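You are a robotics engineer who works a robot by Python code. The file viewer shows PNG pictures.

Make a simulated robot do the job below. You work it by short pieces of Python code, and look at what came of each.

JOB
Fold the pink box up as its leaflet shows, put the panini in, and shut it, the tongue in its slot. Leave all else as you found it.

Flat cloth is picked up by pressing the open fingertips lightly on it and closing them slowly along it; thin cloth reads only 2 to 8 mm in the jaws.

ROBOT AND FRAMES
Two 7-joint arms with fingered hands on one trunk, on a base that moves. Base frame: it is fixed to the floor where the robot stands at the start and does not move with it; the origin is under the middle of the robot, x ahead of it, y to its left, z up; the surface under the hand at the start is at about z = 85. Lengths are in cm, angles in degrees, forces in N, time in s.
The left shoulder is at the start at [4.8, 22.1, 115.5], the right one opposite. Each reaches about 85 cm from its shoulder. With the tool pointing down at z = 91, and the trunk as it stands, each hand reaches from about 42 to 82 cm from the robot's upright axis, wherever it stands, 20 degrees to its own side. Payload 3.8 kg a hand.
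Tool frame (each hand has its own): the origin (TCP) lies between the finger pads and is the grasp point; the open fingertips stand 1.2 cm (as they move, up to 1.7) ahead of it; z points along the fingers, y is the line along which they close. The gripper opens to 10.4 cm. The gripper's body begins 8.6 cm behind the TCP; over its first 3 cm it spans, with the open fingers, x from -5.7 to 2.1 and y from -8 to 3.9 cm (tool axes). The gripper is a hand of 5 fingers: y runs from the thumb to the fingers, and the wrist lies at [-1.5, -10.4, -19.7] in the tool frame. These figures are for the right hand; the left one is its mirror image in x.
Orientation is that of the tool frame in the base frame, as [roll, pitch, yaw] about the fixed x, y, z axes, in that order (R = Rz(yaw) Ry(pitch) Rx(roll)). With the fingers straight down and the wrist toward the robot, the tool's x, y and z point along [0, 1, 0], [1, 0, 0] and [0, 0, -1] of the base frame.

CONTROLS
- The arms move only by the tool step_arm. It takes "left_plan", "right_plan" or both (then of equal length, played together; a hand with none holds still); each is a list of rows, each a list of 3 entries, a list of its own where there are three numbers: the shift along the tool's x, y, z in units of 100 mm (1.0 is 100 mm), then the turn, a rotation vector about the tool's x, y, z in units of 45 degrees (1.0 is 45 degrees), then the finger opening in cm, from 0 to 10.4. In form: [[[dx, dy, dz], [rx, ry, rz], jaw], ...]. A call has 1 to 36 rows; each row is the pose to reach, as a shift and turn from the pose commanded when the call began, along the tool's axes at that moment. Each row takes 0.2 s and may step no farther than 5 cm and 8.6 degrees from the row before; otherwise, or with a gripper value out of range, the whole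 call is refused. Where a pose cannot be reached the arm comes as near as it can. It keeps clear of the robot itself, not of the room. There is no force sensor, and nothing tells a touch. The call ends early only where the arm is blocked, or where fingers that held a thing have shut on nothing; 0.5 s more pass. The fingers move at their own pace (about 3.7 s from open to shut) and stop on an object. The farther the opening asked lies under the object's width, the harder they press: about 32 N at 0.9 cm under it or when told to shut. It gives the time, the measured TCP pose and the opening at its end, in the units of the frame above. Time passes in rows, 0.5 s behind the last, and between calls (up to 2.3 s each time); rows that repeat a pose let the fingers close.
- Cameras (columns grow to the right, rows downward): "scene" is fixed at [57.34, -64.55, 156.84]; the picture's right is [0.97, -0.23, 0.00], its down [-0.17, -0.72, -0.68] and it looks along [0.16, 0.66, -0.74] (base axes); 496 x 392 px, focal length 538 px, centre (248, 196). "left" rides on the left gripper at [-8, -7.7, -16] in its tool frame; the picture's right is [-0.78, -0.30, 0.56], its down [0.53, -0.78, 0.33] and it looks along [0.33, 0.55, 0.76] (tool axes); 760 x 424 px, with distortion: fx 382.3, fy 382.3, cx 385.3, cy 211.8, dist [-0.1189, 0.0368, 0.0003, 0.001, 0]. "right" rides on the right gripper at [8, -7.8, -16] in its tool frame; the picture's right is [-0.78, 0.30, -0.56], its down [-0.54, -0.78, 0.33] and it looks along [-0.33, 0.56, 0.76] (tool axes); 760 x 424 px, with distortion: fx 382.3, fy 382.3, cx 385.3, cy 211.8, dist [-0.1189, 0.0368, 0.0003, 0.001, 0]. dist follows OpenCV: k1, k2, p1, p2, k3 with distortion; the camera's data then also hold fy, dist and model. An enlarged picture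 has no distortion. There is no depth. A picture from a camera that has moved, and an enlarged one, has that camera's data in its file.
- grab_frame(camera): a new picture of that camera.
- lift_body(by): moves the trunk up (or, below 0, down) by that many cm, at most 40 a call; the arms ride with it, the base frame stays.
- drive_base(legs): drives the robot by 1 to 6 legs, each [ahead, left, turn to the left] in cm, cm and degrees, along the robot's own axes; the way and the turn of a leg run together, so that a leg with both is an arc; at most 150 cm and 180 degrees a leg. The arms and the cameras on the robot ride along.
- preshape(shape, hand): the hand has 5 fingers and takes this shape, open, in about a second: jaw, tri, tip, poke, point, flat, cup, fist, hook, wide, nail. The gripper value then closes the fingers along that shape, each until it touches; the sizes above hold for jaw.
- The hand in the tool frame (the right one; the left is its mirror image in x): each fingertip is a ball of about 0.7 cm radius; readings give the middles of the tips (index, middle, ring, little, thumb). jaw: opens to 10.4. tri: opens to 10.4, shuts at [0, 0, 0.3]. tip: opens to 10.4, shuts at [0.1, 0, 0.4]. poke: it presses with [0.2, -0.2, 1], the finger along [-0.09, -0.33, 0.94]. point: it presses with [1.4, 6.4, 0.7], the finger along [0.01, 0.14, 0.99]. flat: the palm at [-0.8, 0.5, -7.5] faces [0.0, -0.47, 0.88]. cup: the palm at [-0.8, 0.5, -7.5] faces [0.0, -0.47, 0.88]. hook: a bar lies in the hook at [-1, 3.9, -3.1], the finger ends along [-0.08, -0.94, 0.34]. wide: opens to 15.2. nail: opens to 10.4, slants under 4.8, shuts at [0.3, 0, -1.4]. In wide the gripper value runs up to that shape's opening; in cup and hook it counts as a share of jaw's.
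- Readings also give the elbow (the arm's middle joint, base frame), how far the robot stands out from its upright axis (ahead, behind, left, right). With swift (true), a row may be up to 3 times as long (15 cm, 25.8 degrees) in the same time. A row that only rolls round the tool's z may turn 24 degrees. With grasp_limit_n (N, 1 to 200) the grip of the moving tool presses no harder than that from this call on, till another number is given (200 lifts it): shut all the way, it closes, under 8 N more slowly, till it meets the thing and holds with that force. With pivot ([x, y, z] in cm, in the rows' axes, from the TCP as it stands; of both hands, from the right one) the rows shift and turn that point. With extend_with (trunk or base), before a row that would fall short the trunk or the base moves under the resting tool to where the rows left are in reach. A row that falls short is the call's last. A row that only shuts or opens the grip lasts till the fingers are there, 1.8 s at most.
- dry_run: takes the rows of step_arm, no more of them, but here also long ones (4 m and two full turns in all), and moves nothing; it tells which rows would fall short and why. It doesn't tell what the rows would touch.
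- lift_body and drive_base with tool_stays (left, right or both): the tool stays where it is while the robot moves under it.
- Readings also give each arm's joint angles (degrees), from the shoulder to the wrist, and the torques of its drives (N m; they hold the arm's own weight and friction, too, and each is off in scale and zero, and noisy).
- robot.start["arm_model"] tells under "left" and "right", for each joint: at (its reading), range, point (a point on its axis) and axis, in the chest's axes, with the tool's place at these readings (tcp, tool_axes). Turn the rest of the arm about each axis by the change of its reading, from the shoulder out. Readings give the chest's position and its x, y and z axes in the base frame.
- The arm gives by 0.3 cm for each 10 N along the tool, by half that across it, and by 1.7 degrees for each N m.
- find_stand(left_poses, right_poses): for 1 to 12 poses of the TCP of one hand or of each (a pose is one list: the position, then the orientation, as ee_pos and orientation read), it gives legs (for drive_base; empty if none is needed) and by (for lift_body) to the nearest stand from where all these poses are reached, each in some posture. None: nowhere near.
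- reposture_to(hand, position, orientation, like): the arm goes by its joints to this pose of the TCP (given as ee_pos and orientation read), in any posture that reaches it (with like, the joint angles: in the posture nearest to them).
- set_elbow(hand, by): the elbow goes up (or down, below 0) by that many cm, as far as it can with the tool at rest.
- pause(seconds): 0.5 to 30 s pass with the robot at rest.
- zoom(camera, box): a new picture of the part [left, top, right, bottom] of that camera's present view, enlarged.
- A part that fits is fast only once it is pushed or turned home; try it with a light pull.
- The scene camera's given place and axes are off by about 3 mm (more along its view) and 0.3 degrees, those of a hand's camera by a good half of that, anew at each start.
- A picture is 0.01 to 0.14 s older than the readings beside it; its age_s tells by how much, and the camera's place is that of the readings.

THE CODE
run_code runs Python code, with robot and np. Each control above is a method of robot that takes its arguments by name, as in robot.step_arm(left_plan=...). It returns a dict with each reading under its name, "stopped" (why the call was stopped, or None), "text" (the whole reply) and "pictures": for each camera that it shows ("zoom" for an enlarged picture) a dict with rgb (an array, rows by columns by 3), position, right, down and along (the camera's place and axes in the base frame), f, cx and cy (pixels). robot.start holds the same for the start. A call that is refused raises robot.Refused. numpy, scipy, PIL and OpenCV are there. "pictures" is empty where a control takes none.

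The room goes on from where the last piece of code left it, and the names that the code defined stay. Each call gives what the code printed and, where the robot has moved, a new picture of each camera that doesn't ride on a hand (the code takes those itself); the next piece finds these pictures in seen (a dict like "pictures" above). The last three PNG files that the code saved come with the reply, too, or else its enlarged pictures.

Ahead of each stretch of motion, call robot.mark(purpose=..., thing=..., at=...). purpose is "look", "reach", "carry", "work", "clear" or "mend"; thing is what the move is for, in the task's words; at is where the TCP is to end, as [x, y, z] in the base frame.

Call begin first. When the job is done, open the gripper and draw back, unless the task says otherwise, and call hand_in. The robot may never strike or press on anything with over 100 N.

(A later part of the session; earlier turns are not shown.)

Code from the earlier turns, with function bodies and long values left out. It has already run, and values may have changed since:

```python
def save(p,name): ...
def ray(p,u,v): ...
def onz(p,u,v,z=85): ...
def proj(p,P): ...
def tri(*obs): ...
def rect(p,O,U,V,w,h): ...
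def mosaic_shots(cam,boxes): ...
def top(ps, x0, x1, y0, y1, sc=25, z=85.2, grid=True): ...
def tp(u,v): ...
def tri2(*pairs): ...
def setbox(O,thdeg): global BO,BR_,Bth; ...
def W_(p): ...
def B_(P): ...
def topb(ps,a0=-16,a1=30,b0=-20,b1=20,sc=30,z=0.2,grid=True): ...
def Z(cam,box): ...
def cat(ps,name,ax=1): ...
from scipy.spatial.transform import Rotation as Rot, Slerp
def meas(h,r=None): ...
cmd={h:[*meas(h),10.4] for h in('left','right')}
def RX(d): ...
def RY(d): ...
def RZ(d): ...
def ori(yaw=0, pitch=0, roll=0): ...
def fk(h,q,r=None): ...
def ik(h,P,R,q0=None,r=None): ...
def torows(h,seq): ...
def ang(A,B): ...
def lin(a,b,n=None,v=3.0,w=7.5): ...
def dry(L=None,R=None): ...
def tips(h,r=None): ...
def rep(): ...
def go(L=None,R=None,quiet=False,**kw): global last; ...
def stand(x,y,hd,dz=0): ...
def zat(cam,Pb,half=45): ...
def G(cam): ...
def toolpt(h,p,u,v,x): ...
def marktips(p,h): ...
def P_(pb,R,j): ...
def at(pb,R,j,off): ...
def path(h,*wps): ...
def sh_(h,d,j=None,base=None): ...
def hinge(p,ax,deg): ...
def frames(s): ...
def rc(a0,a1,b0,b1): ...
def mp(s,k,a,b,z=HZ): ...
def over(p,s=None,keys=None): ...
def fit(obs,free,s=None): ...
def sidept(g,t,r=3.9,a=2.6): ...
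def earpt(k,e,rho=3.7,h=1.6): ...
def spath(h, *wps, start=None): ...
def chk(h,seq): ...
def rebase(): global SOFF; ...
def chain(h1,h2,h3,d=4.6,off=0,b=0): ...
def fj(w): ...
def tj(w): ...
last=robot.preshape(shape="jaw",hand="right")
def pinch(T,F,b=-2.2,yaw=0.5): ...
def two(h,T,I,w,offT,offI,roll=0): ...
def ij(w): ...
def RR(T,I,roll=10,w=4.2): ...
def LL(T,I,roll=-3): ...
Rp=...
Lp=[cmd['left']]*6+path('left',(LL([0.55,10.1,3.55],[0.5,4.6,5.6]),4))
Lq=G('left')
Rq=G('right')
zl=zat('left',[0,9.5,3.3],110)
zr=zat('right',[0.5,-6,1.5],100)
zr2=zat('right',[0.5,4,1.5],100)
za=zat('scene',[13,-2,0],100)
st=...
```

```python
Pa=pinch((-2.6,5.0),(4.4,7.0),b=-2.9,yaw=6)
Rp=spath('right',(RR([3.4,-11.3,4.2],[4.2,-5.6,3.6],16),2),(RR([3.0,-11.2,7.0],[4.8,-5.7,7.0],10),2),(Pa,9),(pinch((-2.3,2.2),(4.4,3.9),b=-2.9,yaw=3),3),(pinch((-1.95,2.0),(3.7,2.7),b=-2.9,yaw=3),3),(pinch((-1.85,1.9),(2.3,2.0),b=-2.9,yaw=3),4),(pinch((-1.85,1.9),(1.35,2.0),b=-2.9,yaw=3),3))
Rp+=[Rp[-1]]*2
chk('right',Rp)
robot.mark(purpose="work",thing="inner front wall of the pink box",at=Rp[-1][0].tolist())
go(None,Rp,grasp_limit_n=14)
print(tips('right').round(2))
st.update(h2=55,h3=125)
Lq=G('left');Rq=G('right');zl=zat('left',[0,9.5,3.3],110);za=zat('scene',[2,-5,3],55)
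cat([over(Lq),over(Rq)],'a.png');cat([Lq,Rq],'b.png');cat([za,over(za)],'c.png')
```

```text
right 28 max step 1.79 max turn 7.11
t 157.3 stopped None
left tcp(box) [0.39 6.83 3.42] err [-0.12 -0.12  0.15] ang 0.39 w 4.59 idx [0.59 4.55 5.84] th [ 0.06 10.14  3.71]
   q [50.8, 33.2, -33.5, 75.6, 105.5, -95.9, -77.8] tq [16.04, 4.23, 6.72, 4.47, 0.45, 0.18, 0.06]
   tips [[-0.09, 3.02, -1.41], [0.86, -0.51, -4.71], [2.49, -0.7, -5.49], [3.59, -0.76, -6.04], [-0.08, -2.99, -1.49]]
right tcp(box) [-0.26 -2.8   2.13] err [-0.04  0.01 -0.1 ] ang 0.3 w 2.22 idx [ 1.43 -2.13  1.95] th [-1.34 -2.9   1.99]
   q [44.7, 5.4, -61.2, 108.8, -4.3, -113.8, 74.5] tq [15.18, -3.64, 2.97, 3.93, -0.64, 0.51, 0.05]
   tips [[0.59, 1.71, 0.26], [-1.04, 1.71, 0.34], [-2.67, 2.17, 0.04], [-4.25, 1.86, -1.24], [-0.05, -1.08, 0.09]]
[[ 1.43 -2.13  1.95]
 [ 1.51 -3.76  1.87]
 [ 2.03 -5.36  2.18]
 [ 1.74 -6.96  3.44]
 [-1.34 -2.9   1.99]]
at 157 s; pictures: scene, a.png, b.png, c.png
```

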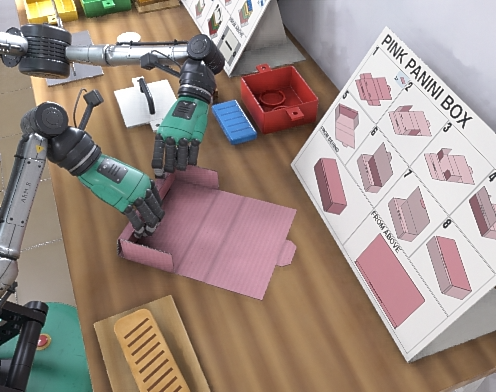

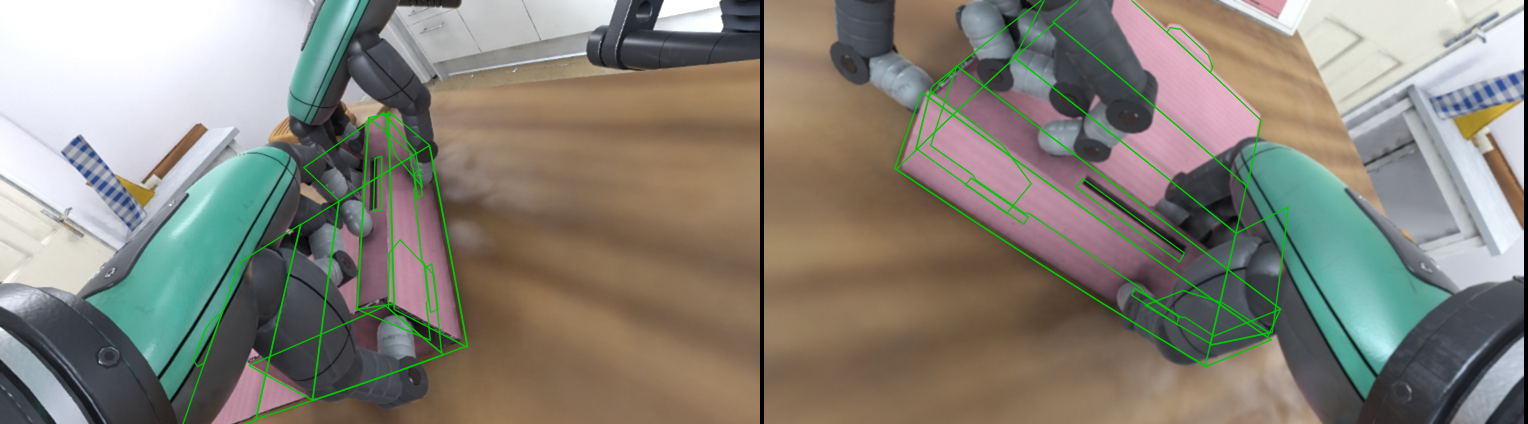

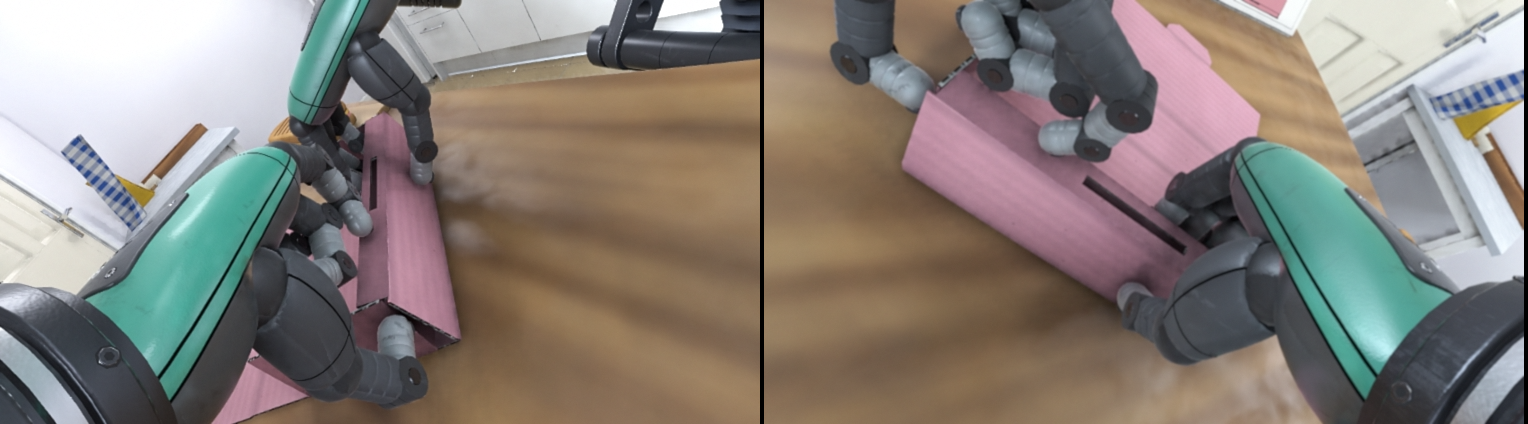

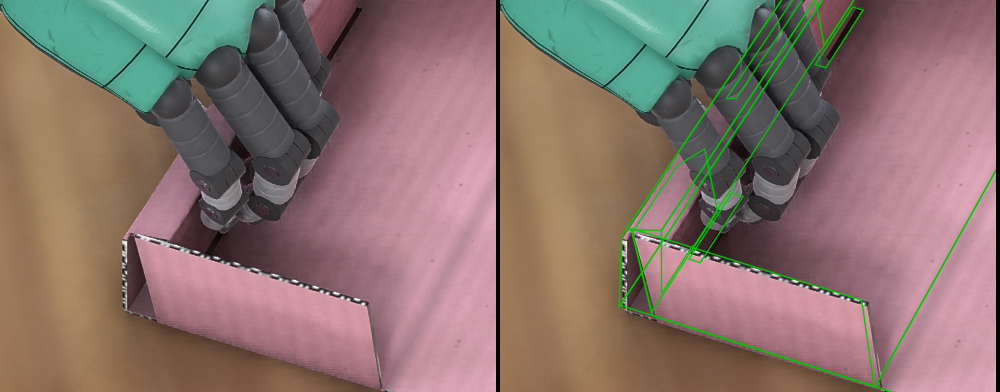

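```python
z0=zat('scene',[0.3,4.5,1],42)
Lp=spath('left',(LL([0.3,10.4,3.3],[1.0,4.7,4.95]),5));chk('left',Lp)
robot.mark(purpose="work",thing="top of the pink box's front wall",at=Lp[-1][0].tolist())
go(Lp,path('right',(sh_('right',[0.1,0,-0.4]),5)))
print(last['text'][:300]);print(last['text'][-300:])
Lq=G('left');Rq=G('right');zl=zat('left',[0,9.5,3.3],110);za=zat('scene',[2,-5,3],55)
cat([z0,zat('scene',[0.3,4.5,1],42),za],'a.png');cat([zl,Rq],'b.png')
```

```text
left 5 max step 0.11 max turn 0.92
t 158.8 stopped None
left tcp(box) [0.41 6.89 3.39] err [-0.22 -0.23  0.63] ang 1.26 w 4.6 idx [0.66 4.48 5.76] th [ 0.02 10.17  3.9 ]
   q [51.1, 34.1, -34.4, 78.2, 102.7, -94.5, -75.5] tq [12.29, 5.35, 4.16, 1.41, -1.9, 0.61, -0.26]
   tips [[-0.08, 3.03, -1.51], [0.86, -0.51, -4.71], [2.49, -0.7, -5.49], [3.59, -0.76, -6.04], [-0.08, -2.99, -1.49]]
right tcp(box) [-0.29 -2.82  2.06] err [-0.16 -0.    0.23] ang 0.22 w 1.98 idx [ 1.34 -2.1   1.69] th [-1.36 -2.92  1.92]
   q [44.7, 5.5, -61.2, 108.5, -4.4, -113.3, 74.6] tq [13.11, -3.23, 1.97, 3.35, -0.19, 0.23, 0.0]
   tips [[0.63, 1.64, 0.45], [-1.04, 1.71, 0.34], [-2.69, 2.06, 0.04], [-4.25, 1.86, -1.24], [-0.05, -1.08, 0.09]]
t: 158.8
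left_ee_pos: [58.92, 4.34, 88.39]
left_orientation: [162.2, 2.3, -28.0]
left_gripper_width: 4.6
left_shape: nail
left_fingertips: [[-0.08, 3.03, -1.51], [0.86, -0.51, -4.71], [2.49, -0.7, -5.49], [3.59, -0.76, -6.04], [-0.08, -2.99, -1.49]]
left_joint angles: [51.1, 34.1, -34.4, 78.2, 102.7
low a turn about the tool's z of: [0.0, -260.0]
trunk travel left (down, up): [-23.3, 22.4]
robot x, y, heading: [8.82, 1.85, -12.0]
stands out: [60.4, 38.9, 44.8, 31.3]
chest position: [9.49, 1.47, 115.99]
chest axes: [[0.9702, -0.2047, -0.1297], [0.2065, 0.9785, 0.0003], [0.1269, -0.0271, 0.9916]]
at 159 s; pictures: scene, a.png, b.png
```

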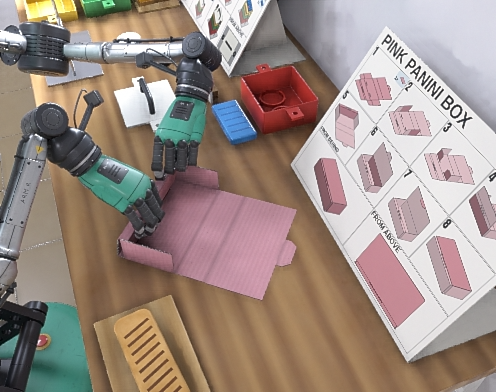

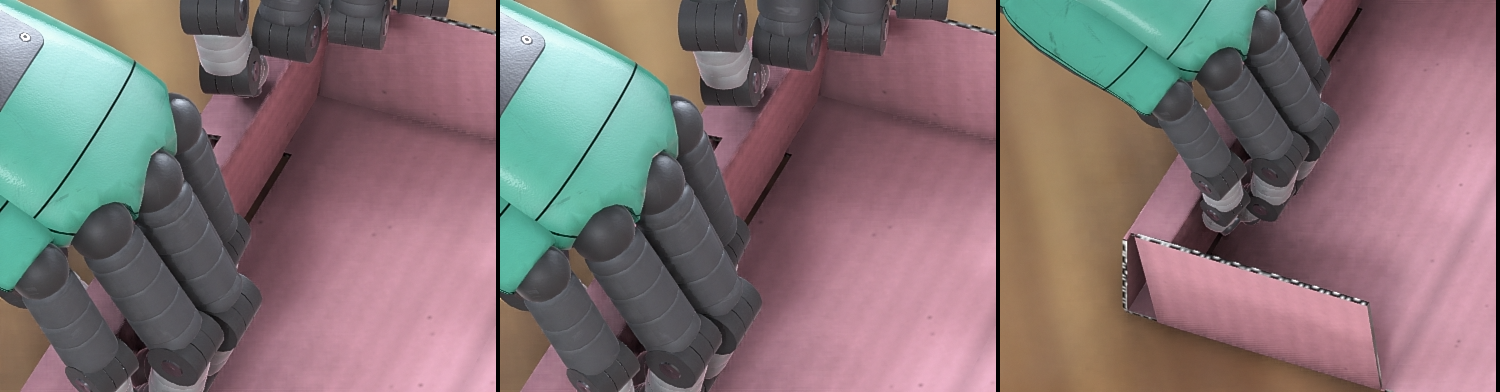

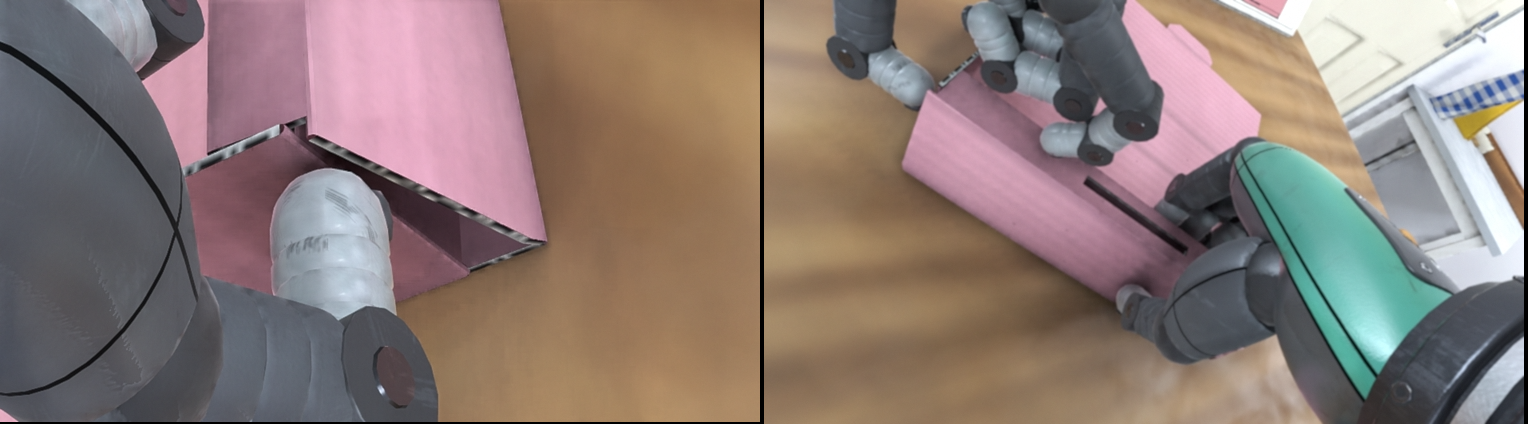

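```python
robot.mark(purpose="clear",thing="front wall of the pink box, to check that it holds",at=sh_('right',[-0.2,0,1.2])[0].tolist())
Rp=[sh_('right',[0,0,0.15],j=4.2)]*5+path('right',(sh_('right',[-0.2,0,1.2],j=4.2),5))
for p in Rp:p[2]=4.2
Lp=[cmd['left']]*5+path('left',(LL([0.3,11.4,4.3],[0.6,5.8,6.4]),5))
go(Lp,Rp)
Lq=G('left');Rq=G('right');zl=zat('left',[0,9.5,3.3],110);za=zat('scene',[2,-5,3],55)
cat([zat('scene',[0.3,4.5,1],42),za],'a.png');cat([zl,Rq],'b.png')
```

```text
t 161.3 stopped None
left tcp(box) [0.36 8.13 4.03] err [-0.04  0.06  0.01] ang 0.41 w 4.39 idx [0.5  6.03 6.35] th [ 0.16 11.45  4.34]
   q [52.9, 32.9, -33.7, 72.8, 105.7, -99.4, -79.8] tq [18.3, 3.23, 8.07, 4.97, 1.08, 0.27, 0.1]
   tips [[-0.06, 2.8, -1.4], [0.86, -0.51, -4.71], [2.49, -0.7, -5.49], [3.59, -0.76, -6.04], [-0.08, -2.99, -1.49]]
right tcp(box) [-0.36 -2.77  3.06] err [-0.03  0.05  0.03] ang 0.15 w 4.31 idx [ 2.48 -2.1   2.77] th [-3.3  -2.86  2.62]
   q [46.2, 5.3, -61.4, 109.4, -3.2, -115.3, 74.9] tq [15.05, -3.87, 2.62, 3.47, -0.47, 0.33, 0.0]
   tips [[0.52, 2.85, 0.43], [-1.09, 2.81, 0.25], [-2.8, 2.87, -0.01], [-4.18, 3.09, -1.18], [0.06, -2.96, 0.29]]
at 161 s; pictures: scene, a.png, b.png
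```

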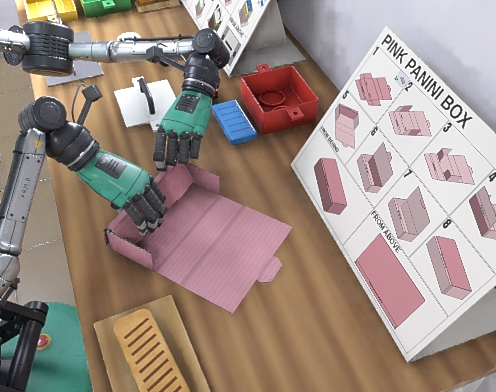

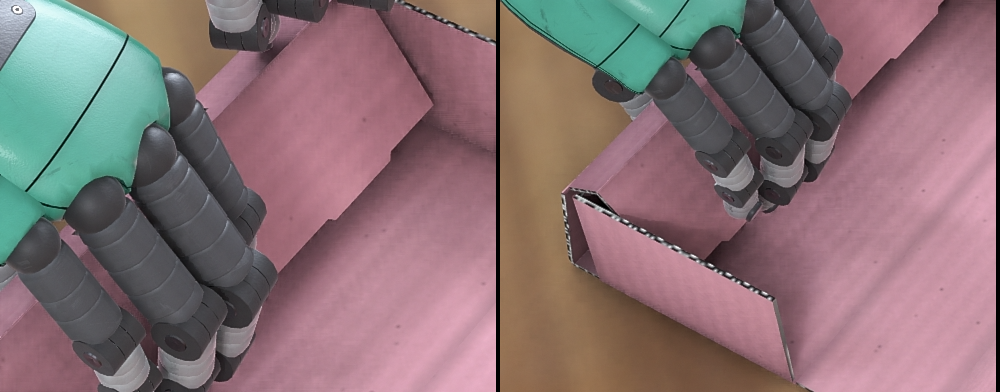

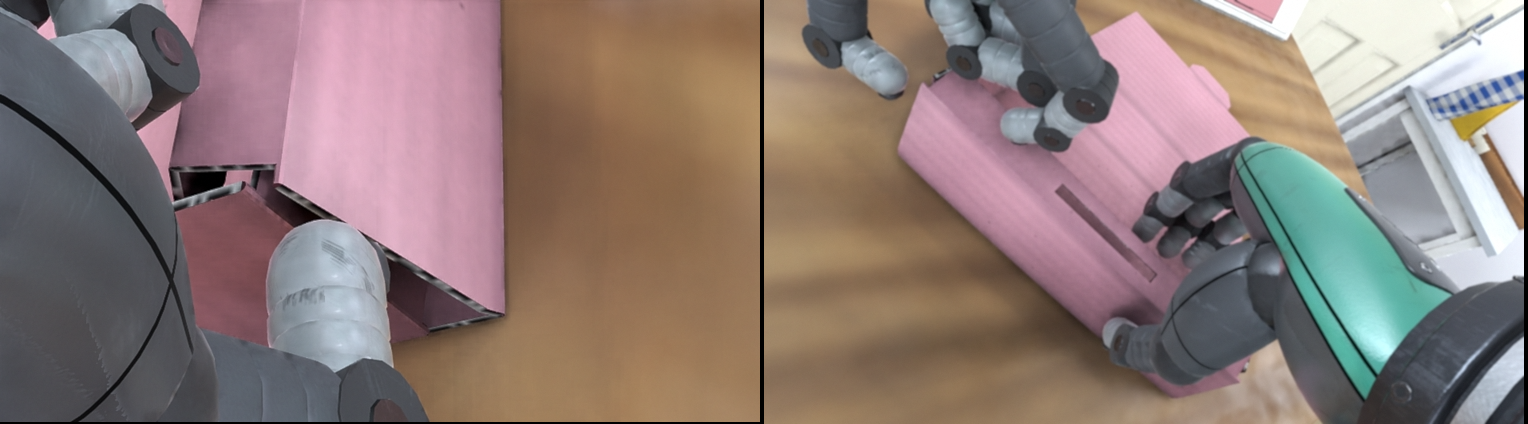

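```python
z1=zat('scene',[0.3,4.5,1],42)
st=fit([(zl,(279,185),'h1',-6.1,9.7),(zl,(174,170),'h2',-7.75,9.4),(zl,(501,315),'h1',-1.33,9.7),(zl,(244,185),'sL',0,14.52),
 (za,(564-500,192),'h1',-6.1,-9.7),(za,(571-500,262),'h1',-1.33,-9.7),(za,(574-500,194),'sR',0,-14.52),(za,(596-500,191),'h2',-7.75,-9.4),(za,(775-500,299),'sR',8.92,-14.52),(z1,(434,104),'h3',-12.35,9.1),(z1,(329,219),'h3',-12.35,3.6),
 (Rq,(1135-764,12),'h5',23.65,9.72),(Rq,(898-764,149),'h1',-1.33,9.7),(Rq,(921-764,85),'h1',-6.1,9.7),(Rq,(1174-764,396),'h1',-1.33,-9.7),(seen['scene'],(292.5,227),'h5',23.65,9.72),(seen['scene'],(233,313),'h5',23.65,-9.72)],['da','db','dth','h1','h2','h3','sR','sL'],dict(st,dth=-12,h1=95,h2=50,h3=85))
stx=dict(st)
cat([over(z1),over(za)],'a.png');cat([over(zl),over(Rq)],'b.png')
rebase();print(BO,Bth,chain(st['h1'],st['h2'],st['h3'],0),chain(st['h1'],st['h2'],st['h3']));print(tips('left')[[0,4]].round(2),tips('right').round(2))
```

```text
{'da': -0.76, 'db': 0.53, 'dth': -10.4, 'h1': 99.62, 'h2': 49.45, 'h3': 82.47, 'sR': 90.55, 'sL': 92.86} [ 0.17  0.28  0.05  0.16  0.19  0.39  0.16  0.03 -0.01  0.18  0.05  0.24
  0.1   0.11 -0.01  0.03  0.1   0.08 -0.01 -0.05 -0.02 -0.08  0.09 -0.04
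 -0.08  0.26  0.01  0.04 -0.08  0.21  0.1   0.22  0.05  0.22]
[54.43089305 -0.31057963 85.        ] -44.0 [0.88249183 0.         5.6710074 ] [3.74354519 0.         2.06901161]
[[ 0.24  5.64  6.35]
 [-1.07 10.91  4.34]] [[ 3.66 -2.01  2.77]
 [ 3.98 -3.58  2.95]
 [ 4.42 -5.24  3.22]
 [ 4.9  -6.54  4.39]
 [-1.89 -3.79  2.62]]
at 161 s; pictures: a.png, b.png
```

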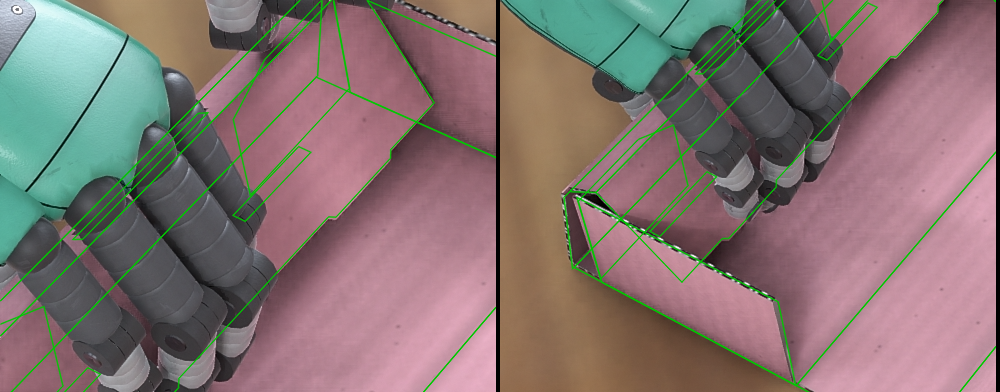

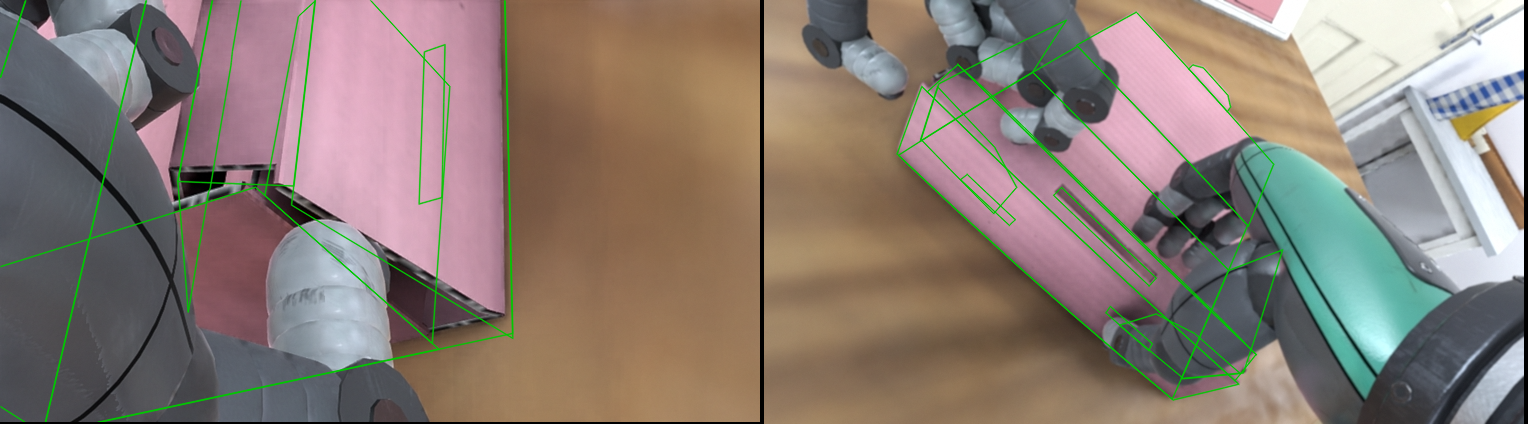

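```python
def pinchw(T,F,w,b,yaw):
    p=pinch(T,F,b,yaw);p[2]=w;return p
def inframe(O,thd,fn):
    o,t=BO.copy(),Bth;setbox(O,thd);r=fn();setbox(o,t);return r
P1=inframe([54.9,-1.2,85],-35,lambda:pinchw((-1.95,1.3),(1.0,2.6),1.3,-2.9,5))
NO,NT=[53.0,-1.0,85],-16
P2=inframe(NO,NT,lambda:pinchw((-1.95,1.3),(1.0,2.6),1.3,-2.9,7))
Rp=path('right',(P1,7),(P1,2),(P2,8))
L1_=sh_('left',[0,0.8,1.6]);L2_=inframe(NO,NT,lambda:LL([0.3,12.2,4.9],[-0.3,6.7,7.3]))
Lp=path('left',(L1_,2),(inframe([54.9,-1.2,85],-35,lambda:LL([0.3,12.2,5.4],[-0.3,6.7,7.8])),7),(L2_,8))
chk('left',Lp);chk('right',Rp)
robot.mark(purpose="mend",thing="inner front wall of the pink box",at=P2[0].tolist())
go(Lp,Rp,grasp_limit_n=12)
setbox(NO,NT);st.update(h1=92,h2=65,h3=113,sL=90,sR=90)
print(tips('right').round(2))
Lq=G('left');Rq=G('right');zl=zat('left',[0,9.5,3.3],110);za=zat('scene',[2,-5,3],55);z1=zat('scene',[0.3,4.5,1],42)
cat([over(z1),over(za),za],'a.png');cat([zl,Rq],'b.png');cat([over(zl),over(Rq)],'c.png')
```

```text
left 17 max step 0.89 max turn 2.38
right 17 max step 0.15 max turn 3.14
t 165.3 stopped None
left tcp(box) [-4.88  6.23  4.97] err [-0.03 -0.06  0.18] ang 0.52 w 4.5 idx [-4.21  4.26  7.46] th [-6.1   9.34  5.1 ]
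   q [40.6, 45.5, -29.6, 91.2, 113.9, -88.2, -73.4] tq [15.91, 5.3, 9.39, 3.98, 1.28, 0.27, -0.05]
   tips [[-0.16, 2.92, -1.4], [0.86, -0.51, -4.71], [2.49, -0.7, -5.49], [3.59, -0.76, -6.04], [-0.08, -2.99, -1.49]]
right tcp(box) [ 0.17 -4.11  2.53] err [-0.06  0.05  0.31] ang 0.43 w 1.95 idx [ 1.26 -2.62  3.01] th [-0.79 -4.64  1.92]
   q [48.4, 22.8, -79.3, 124.0, -16.4, -95.3, 76.4] tq [11.96, -0.99, 2.92, 3.2, -0.35, 0.12, -0.1]
   tips [[0.61, 1.78, 0.31], [-1.09, 1.41, 0.27], [-2.7, 1.21, -0.05], [-4.27, 1.27, -1.23], [0.11, -1.25, 0.09]]
[[ 1.07 -1.85  3.01]
 [ 0.92 -3.57  2.88]
 [ 0.8  -5.21  3.08]
 [ 0.54 -6.83  4.17]
 [-1.69 -2.67  1.92]]
at 165 s; pictures: scene, a.png, b.png, c.png
```

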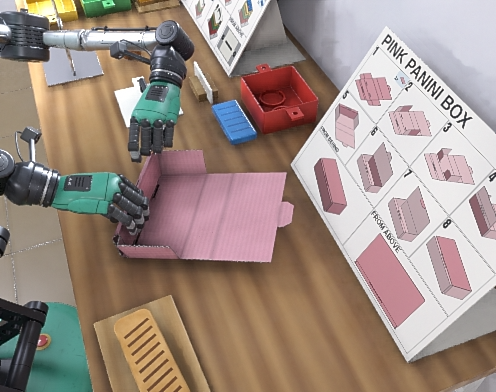

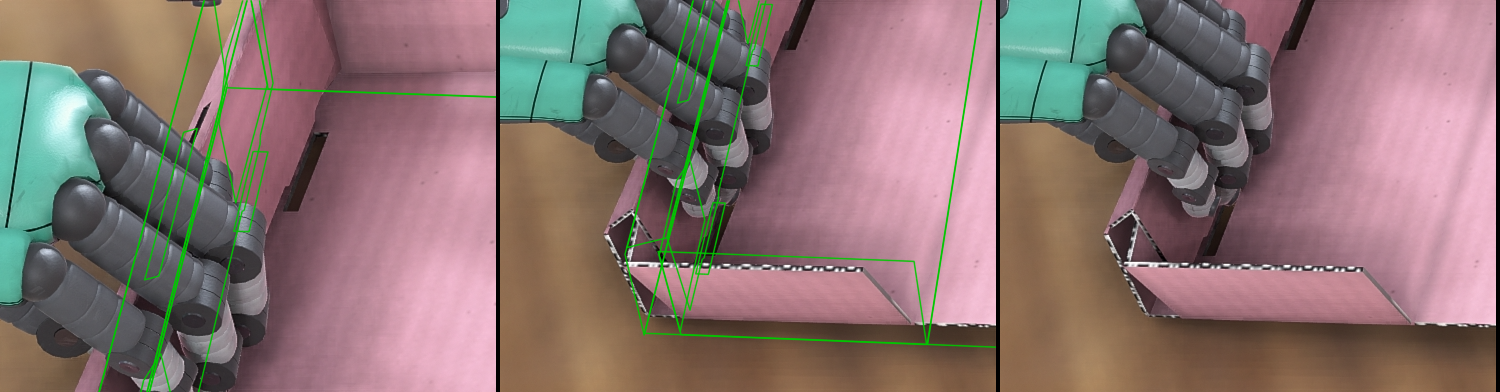

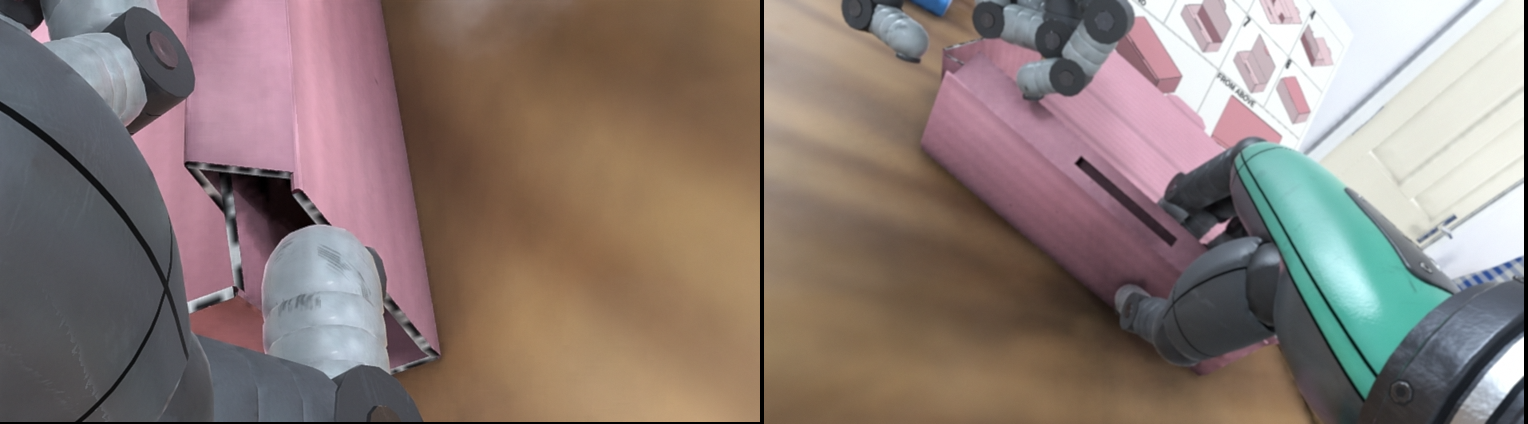

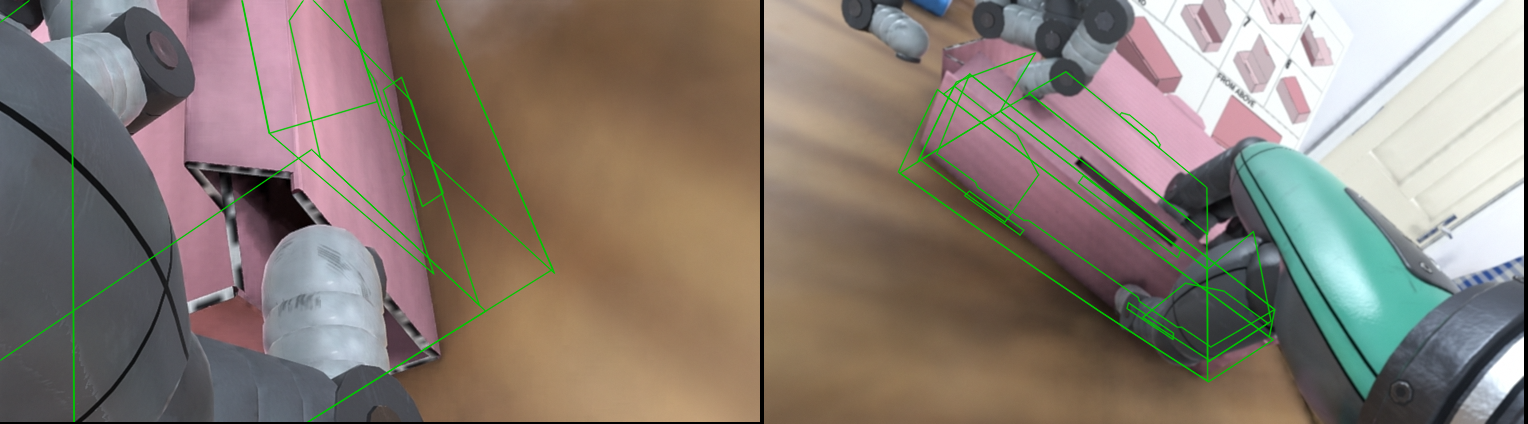

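```python
_fr=frames
def frames(s):
    F=_fr(dict(s,da=0,db=0,dth=0))
    T0=np.eye(4);T0[:3,:3]=RZ(s['dth']);T0[:3,3]=[s['da'],s['db'],s.get('dz',0)]
    T0=T0@hinge([-1.4,0,0],[0,-1,0],s.get('tilt',0))
    return {k:T0@v for k,v in F.items()}
st.update(tilt=0,dz=0)
z2=zat('scene',[15,0,2],90)
st=fit([(zl,(297,191),'h1',-6.1,9.7),(zl,(190,166),'h2',-7.75,9.4),(zl,(436,356),'h1',-1.33,9.7),(zl,(236,294),'sL',0,14.52),
 (za,(107,234),'h1',-6.1,-9.7),(za,(147,315),'h1',-1.33,-9.7),(za,(125,265),'sR',0,-14.52),(za,(131,212),'h2',-7.75,-9.4),(za,(363,269),'sR',8.92,-14.52),(za,(414,324),'base',8.92,-9.62),(z1,(328,132),'base',0.47,6.87),(z1,(298,211),'base',0.47,3.5),(z1,(336,68),'h3',-12.35,9.1),
 (Rq,(921-764,142),'h1',-1.33,9.7),(Rq,(947-764,70),'h1',-6.1,9.7),(Rq,(943-764,49),'sL',0,14.52),(Rq,(1200-764,375),'h1',-1.33,-9.7),(seen['scene'],(286.5,172),'h5',23.65,9.72),(seen['scene'],(271,262.5),'h5',23.65,-9.72),(seen['scene'],(202,150.5),'sL',8.92,14.52)],['da','db','dth','h1','h2','h3','sR','sL','tilt','h4','dz'],dict(st,dth=-5,h1=80,h2=50,h3=125))
cat([over(z1),over(za),over(z2)],'a.png');cat([over(zl),over(Rq)],'b.png')
```

```text
{'da': 1.16, 'db': 0.41, 'dth': -6.85, 'h1': 92.25, 'h2': 54.45, 'h3': 121.16, 'sR': 74.26, 'sL': 74.29, 'tilt': 10.43, 'h4': 0.14, 'dz': 0.16} [ 0.07  0.01 -0.05  0.07  0.07  0.15 -0.03 -0.02 -0.1   0.01 -0.03  0.09
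 -0.08 -0.03  0.11 -0.01  0.06  0.02 -0.07 -0.03  0.    0.11 -0.01  0.09
 -0.01 -0.22 -0.    0.14  0.    0.03  0.08 -0.08  0.13 -0.01 -0.01  0.11
  0.03 -0.13  0.05 -0.09]
at 165 s; pictures: a.png, b.png
```

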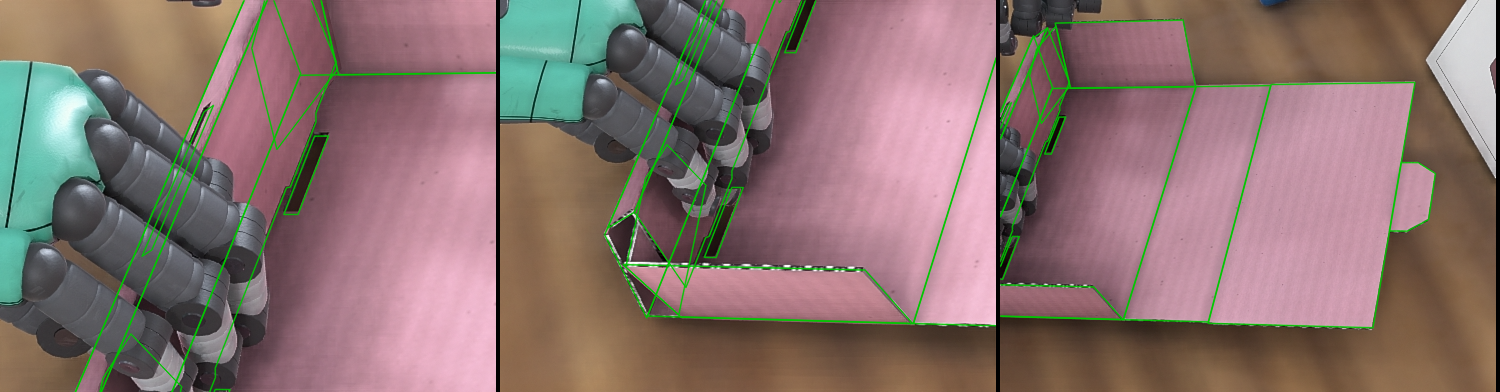

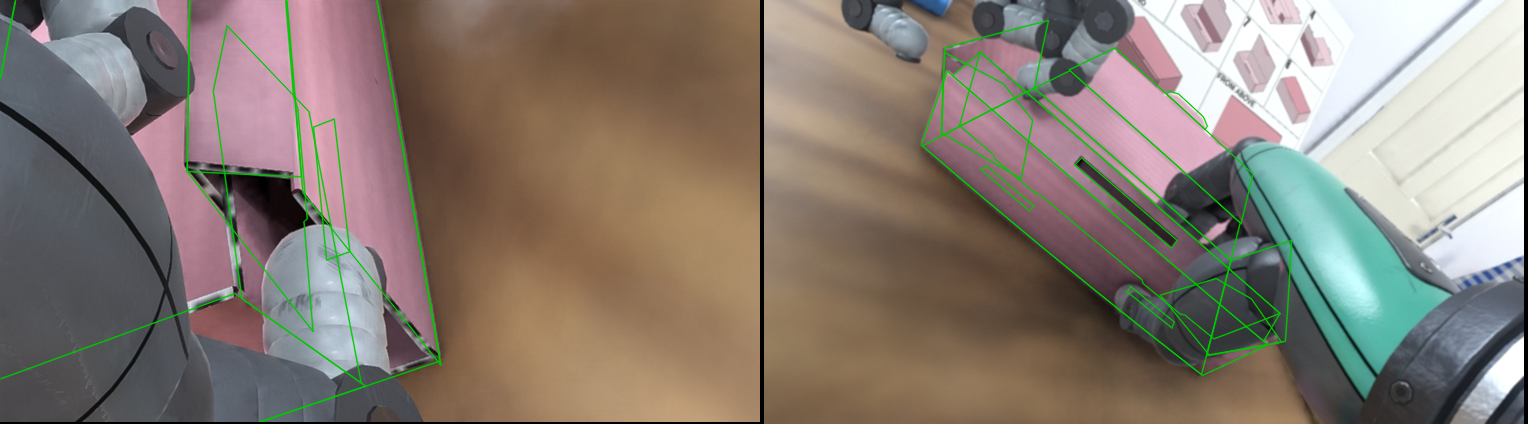

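```python
rebase()
def rotabout(p,Pb,axb,deg):
    Rr=Rot.from_rotvec(BR_@np.array(axb,float)*np.radians(deg)).as_matrix();C=W_(Pb)
    return [C+Rr@(p[0]-C),Rr@p[1],p[2]]
Rp=path('right',(rotabout(cmd['right'],[-1.4,0,0],[0,1,0],11),4))
Lp=spath('left',(LL([1.3,12.1,4.2],[0.2,7.4,7.7]),4),(LL([1.2,10.45,3.9],[0.0,5.6,7.2]),4))
chk('left',Lp);chk('right',Rp)
robot.mark(purpose="work",thing="top of the pink box's front wall",at=LL([1.2,10.4,3.1],[0.0,4.9,5.2])[0].tolist())
go(Lp,Rp)
st.update(tilt=0,dz=0,sL=89,h4=0)
Lq=G('left');Rq=G('right');zl=zat('left',[0,9.5,3.8],130);za=zat('scene',[2,-5,3],55);z1=zat('scene',[0.3,4.5,1],42)
cat([over(z1),over(za),za],'a.png');cat([zl,Rq],'b.png');cat([over(zl),over(Rq)],'c.png')
```

```text
left 8 max step 1.09 max turn 4.65
right 4 max step 0.11 max turn 2.75
t 167.3 stopped None
left tcp(box) [0.09 7.28 4.51] err [-0.24  0.02  0.14] ang 0.27 w 4.5 idx [-0.39  5.72  7.31] th [ 0.87 10.6   4.  ]
   q [51.9, 31.8, -34.1, 66.4, 116.8, -105.1, -86.9] tq [17.96, 2.27, 7.15, 5.01, 1.4, 0.24, 0.09]
   tips [[-0.16, 2.92, -1.4], [0.86, -0.51, -4.71], [2.49, -0.7, -5.49], [3.59, -0.76, -6.04], [-0.12, -3.11, -1.48]]
right tcp(box) [-0.91 -3.3   2.51] err [0.01 0.03 0.34] ang 0.4 w 1.95 idx [ 0.55 -2.28  2.67] th [-2.   -3.53  2.03]
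   q [48.0, 22.0, -70.9, 122.9, -2.0, -95.1, 72.7] tq [12.45, -0.88, 2.8, 3.02, -0.31, 0.35, -0.1]
   tips [[0.66, 1.64, 0.28], [-1.09, 1.41, 0.27], [-2.7, 1.21, -0.05], [-4.27, 1.27, -1.23], [0.0, -1.2, 0.19]]
at 167 s; pictures: scene, a.png, b.png, c.png
```

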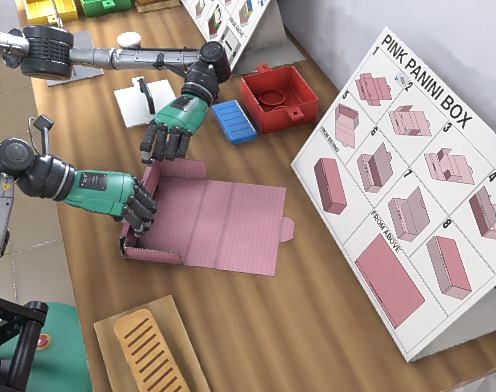

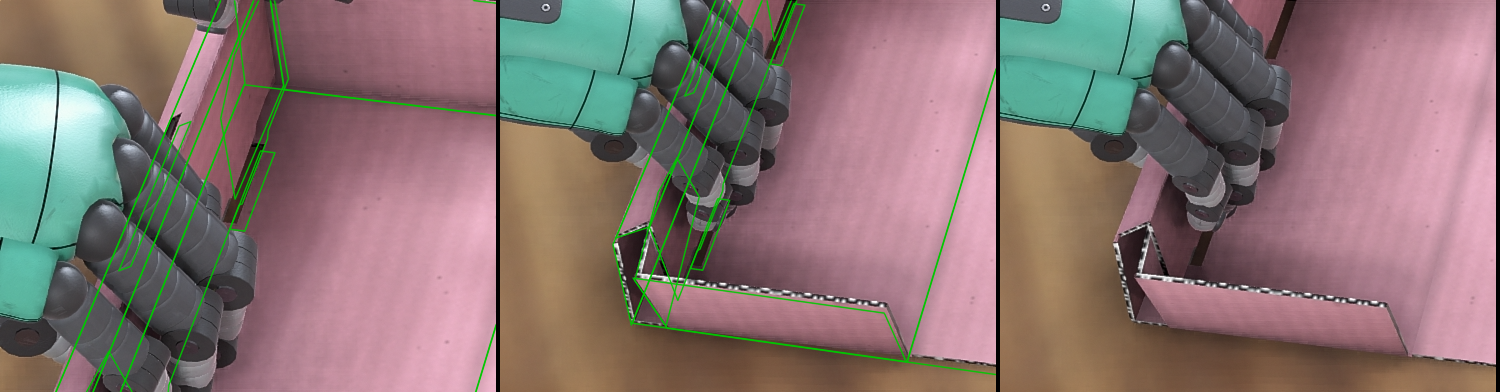

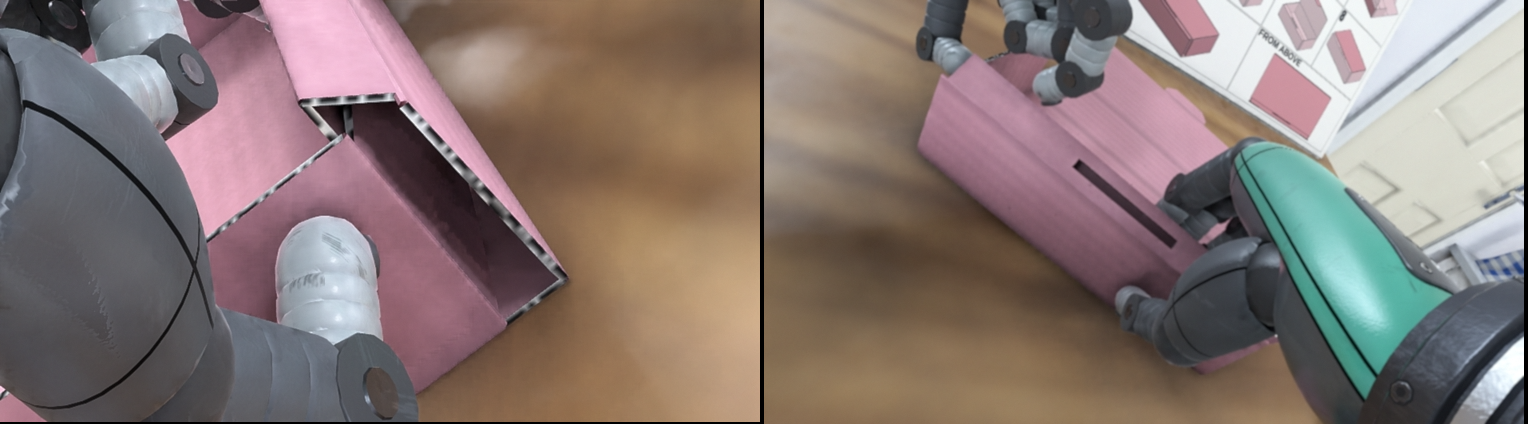

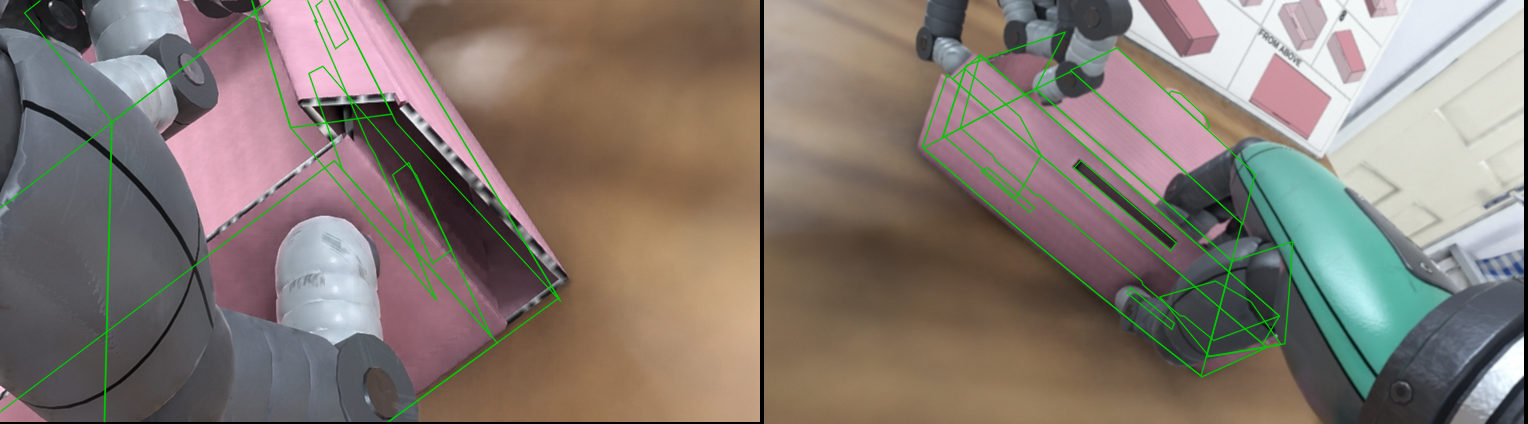

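```python
T=tips('right')[4]
Rp=path('right',(sh_('right',[0,0,-0.1],base=rotabout(cmd['right'],T,[0,1,0],12)),7))
Lp=spath('left',(LL([1.2,10.45,3.7],[0.0,5.35,6.6]),1),(LL([1.2,10.45,3.0],[0.0,4.95,5.1]),6))
go(Lp,Rp)
st.update(h2=85,h3=93,sR=88)
Lq=G('left');Rq=G('right');zl=zat('left',[0,9.5,3.8],130);za=zat('scene',[2,-5,3],55);z1=zat('scene',[0.3,4.5,1],42)
cat([z1,over(za),za],'a.png');cat([zl,Rq],'b.png')
```

```text
t 169.2 stopped None
left tcp(box) [0.28 7.33 3.87] err [-0.14  0.11  1.15] ang 1.21 w 4.54 idx [-0.17  5.33  6.5 ] th [ 0.97 10.7   4.06]
   q [52.3, 34.7, -36.4, 75.1, 109.3, -100.4, -82.3] tq [7.21, 2.23, -1.86, -0.4, -3.28, 0.87, -0.44]
   tips [[-0.07, 2.89, -1.66], [0.86, -0.51, -4.71], [2.49, -0.7, -5.49], [3.59, -0.76, -6.04], [-0.12, -3.11, -1.48]]
right tcp(box) [-0.96 -3.24  2.29] err [-0.04  0.08  0.45] ang 0.83 w 1.74 idx [ 0.46 -2.28  2.05] th [-2.12 -3.47  2.04]
   q [48.5, 20.6, -63.9, 119.5, 12.0, -96.3, 70.0] tq [9.34, -1.51, 0.5, 2.88, 0.81, -0.34, -0.22]
   tips [[0.61, 1.57, 0.39], [-1.09, 1.41, 0.27], [-2.7, 1.21, -0.05], [-4.27, 1.27, -1.23], [0.0, -1.2, 0.19]]
at 169 s; pictures: scene, a.png, b.png
```

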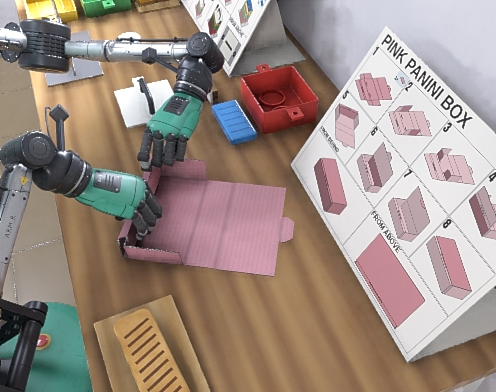

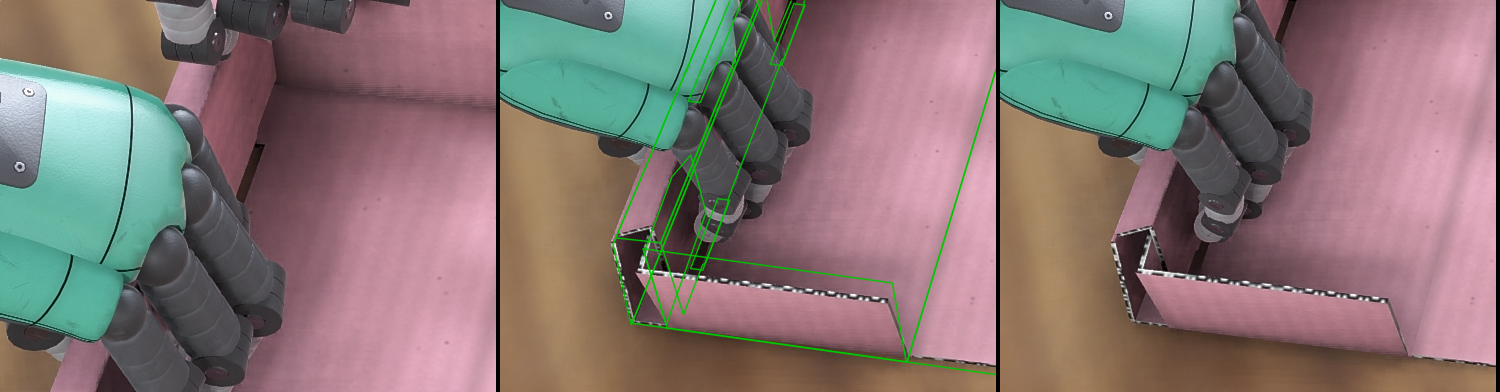

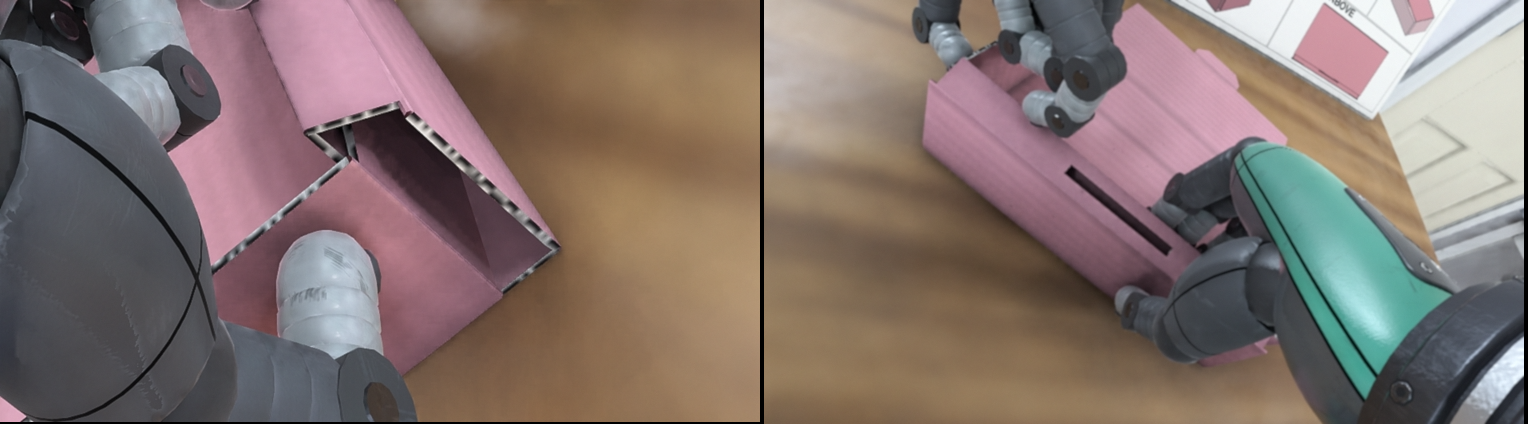

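```python
def RI(I,yaw=5,p=8,w=5.6): return at(I,ori(yaw,p),w,ij(w))
Rp=spath('right',(sh_('right',[0,0,0.3]),2),(pinch((-2.2,2.1),(2.4,2.4),b=-3.4,yaw=8),4),(pinch((-2.6,3.0),(4.2,4.2),b=-3.4,yaw=6),4),(RI([4.6,-4.5,7.7]),2),(RI([4.8,-11.5,7.4]),3),(RI([4.8,-12.3,4.2]),2),(RI([4.8,-10.35,4.0]),4))
Lp=path('left',(LL([1.2,10.45,3.5],[0.05,5.15,6.1]),2));Lp+=[Lp[-1]]*16;Lp+=lin(Lp[-1],LL([1.2,10.45,3.2],[0.05,5.0,5.5]),4)
chk('right',Rp);chk('left',Lp)
robot.mark(purpose="mend",thing="right side wall of the pink box",at=Rp[-1][0].tolist())
go(Lp,Rp)
st.update(h2=85,h3=65,sR=90)
Lq=G('left');Rq=G('right');zl=zat('left',[0,9.5,3.8],130);za=zat('scene',[2,0,3],80)
cat([za,over(za)],'a.png');cat([zl,Rq],'b.png');cat([over(zl),over(Rq)],'c.png')
```

```text
right 21 max step 2.89 max turn 1.91
left 22 max step 0.4 max turn 2.58
t 174.1 stopped None
left tcp(box) [0.63 7.11 3.38] err [ 0.19 -0.09  0.35] ang 0.34 w 4.42 idx [0.21 5.03 5.8 ] th [ 1.37 10.44  3.61]
   q [51.8, 34.1, -36.0, 73.9, 109.4, -100.4, -82.9] tq [15.27, 3.4, 5.38, 3.14, -0.16, 0.03, -0.04]
   tips [[-0.05, 2.91, -1.38], [0.86, -0.51, -4.71], [2.49, -0.7, -5.49], [3.59, -0.76, -6.04], [-0.04, -3.04, -1.56]]
right tcp(box) [  1.39 -11.13   4.04] err [0.04 0.13 0.16] ang 0.23 w 5.53 idx [  4.85 -10.23   4.14] th [ -2.08 -11.39   3.31]
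   q [47.4, 30.1, -61.4, 128.2, 7.7, -102.9, 70.4] tq [13.75, 0.02, 3.73, 3.31, -0.59, 0.58, 0.04]
   tips [[0.59, 3.5, 0.39], [-1.15, 3.48, 0.29], [-2.66, 3.48, 0.02], [-4.21, 3.76, -1.15], [0.05, -3.55, 0.23]]
at 174 s; pictures: scene, a.png, b.png, c.png
```

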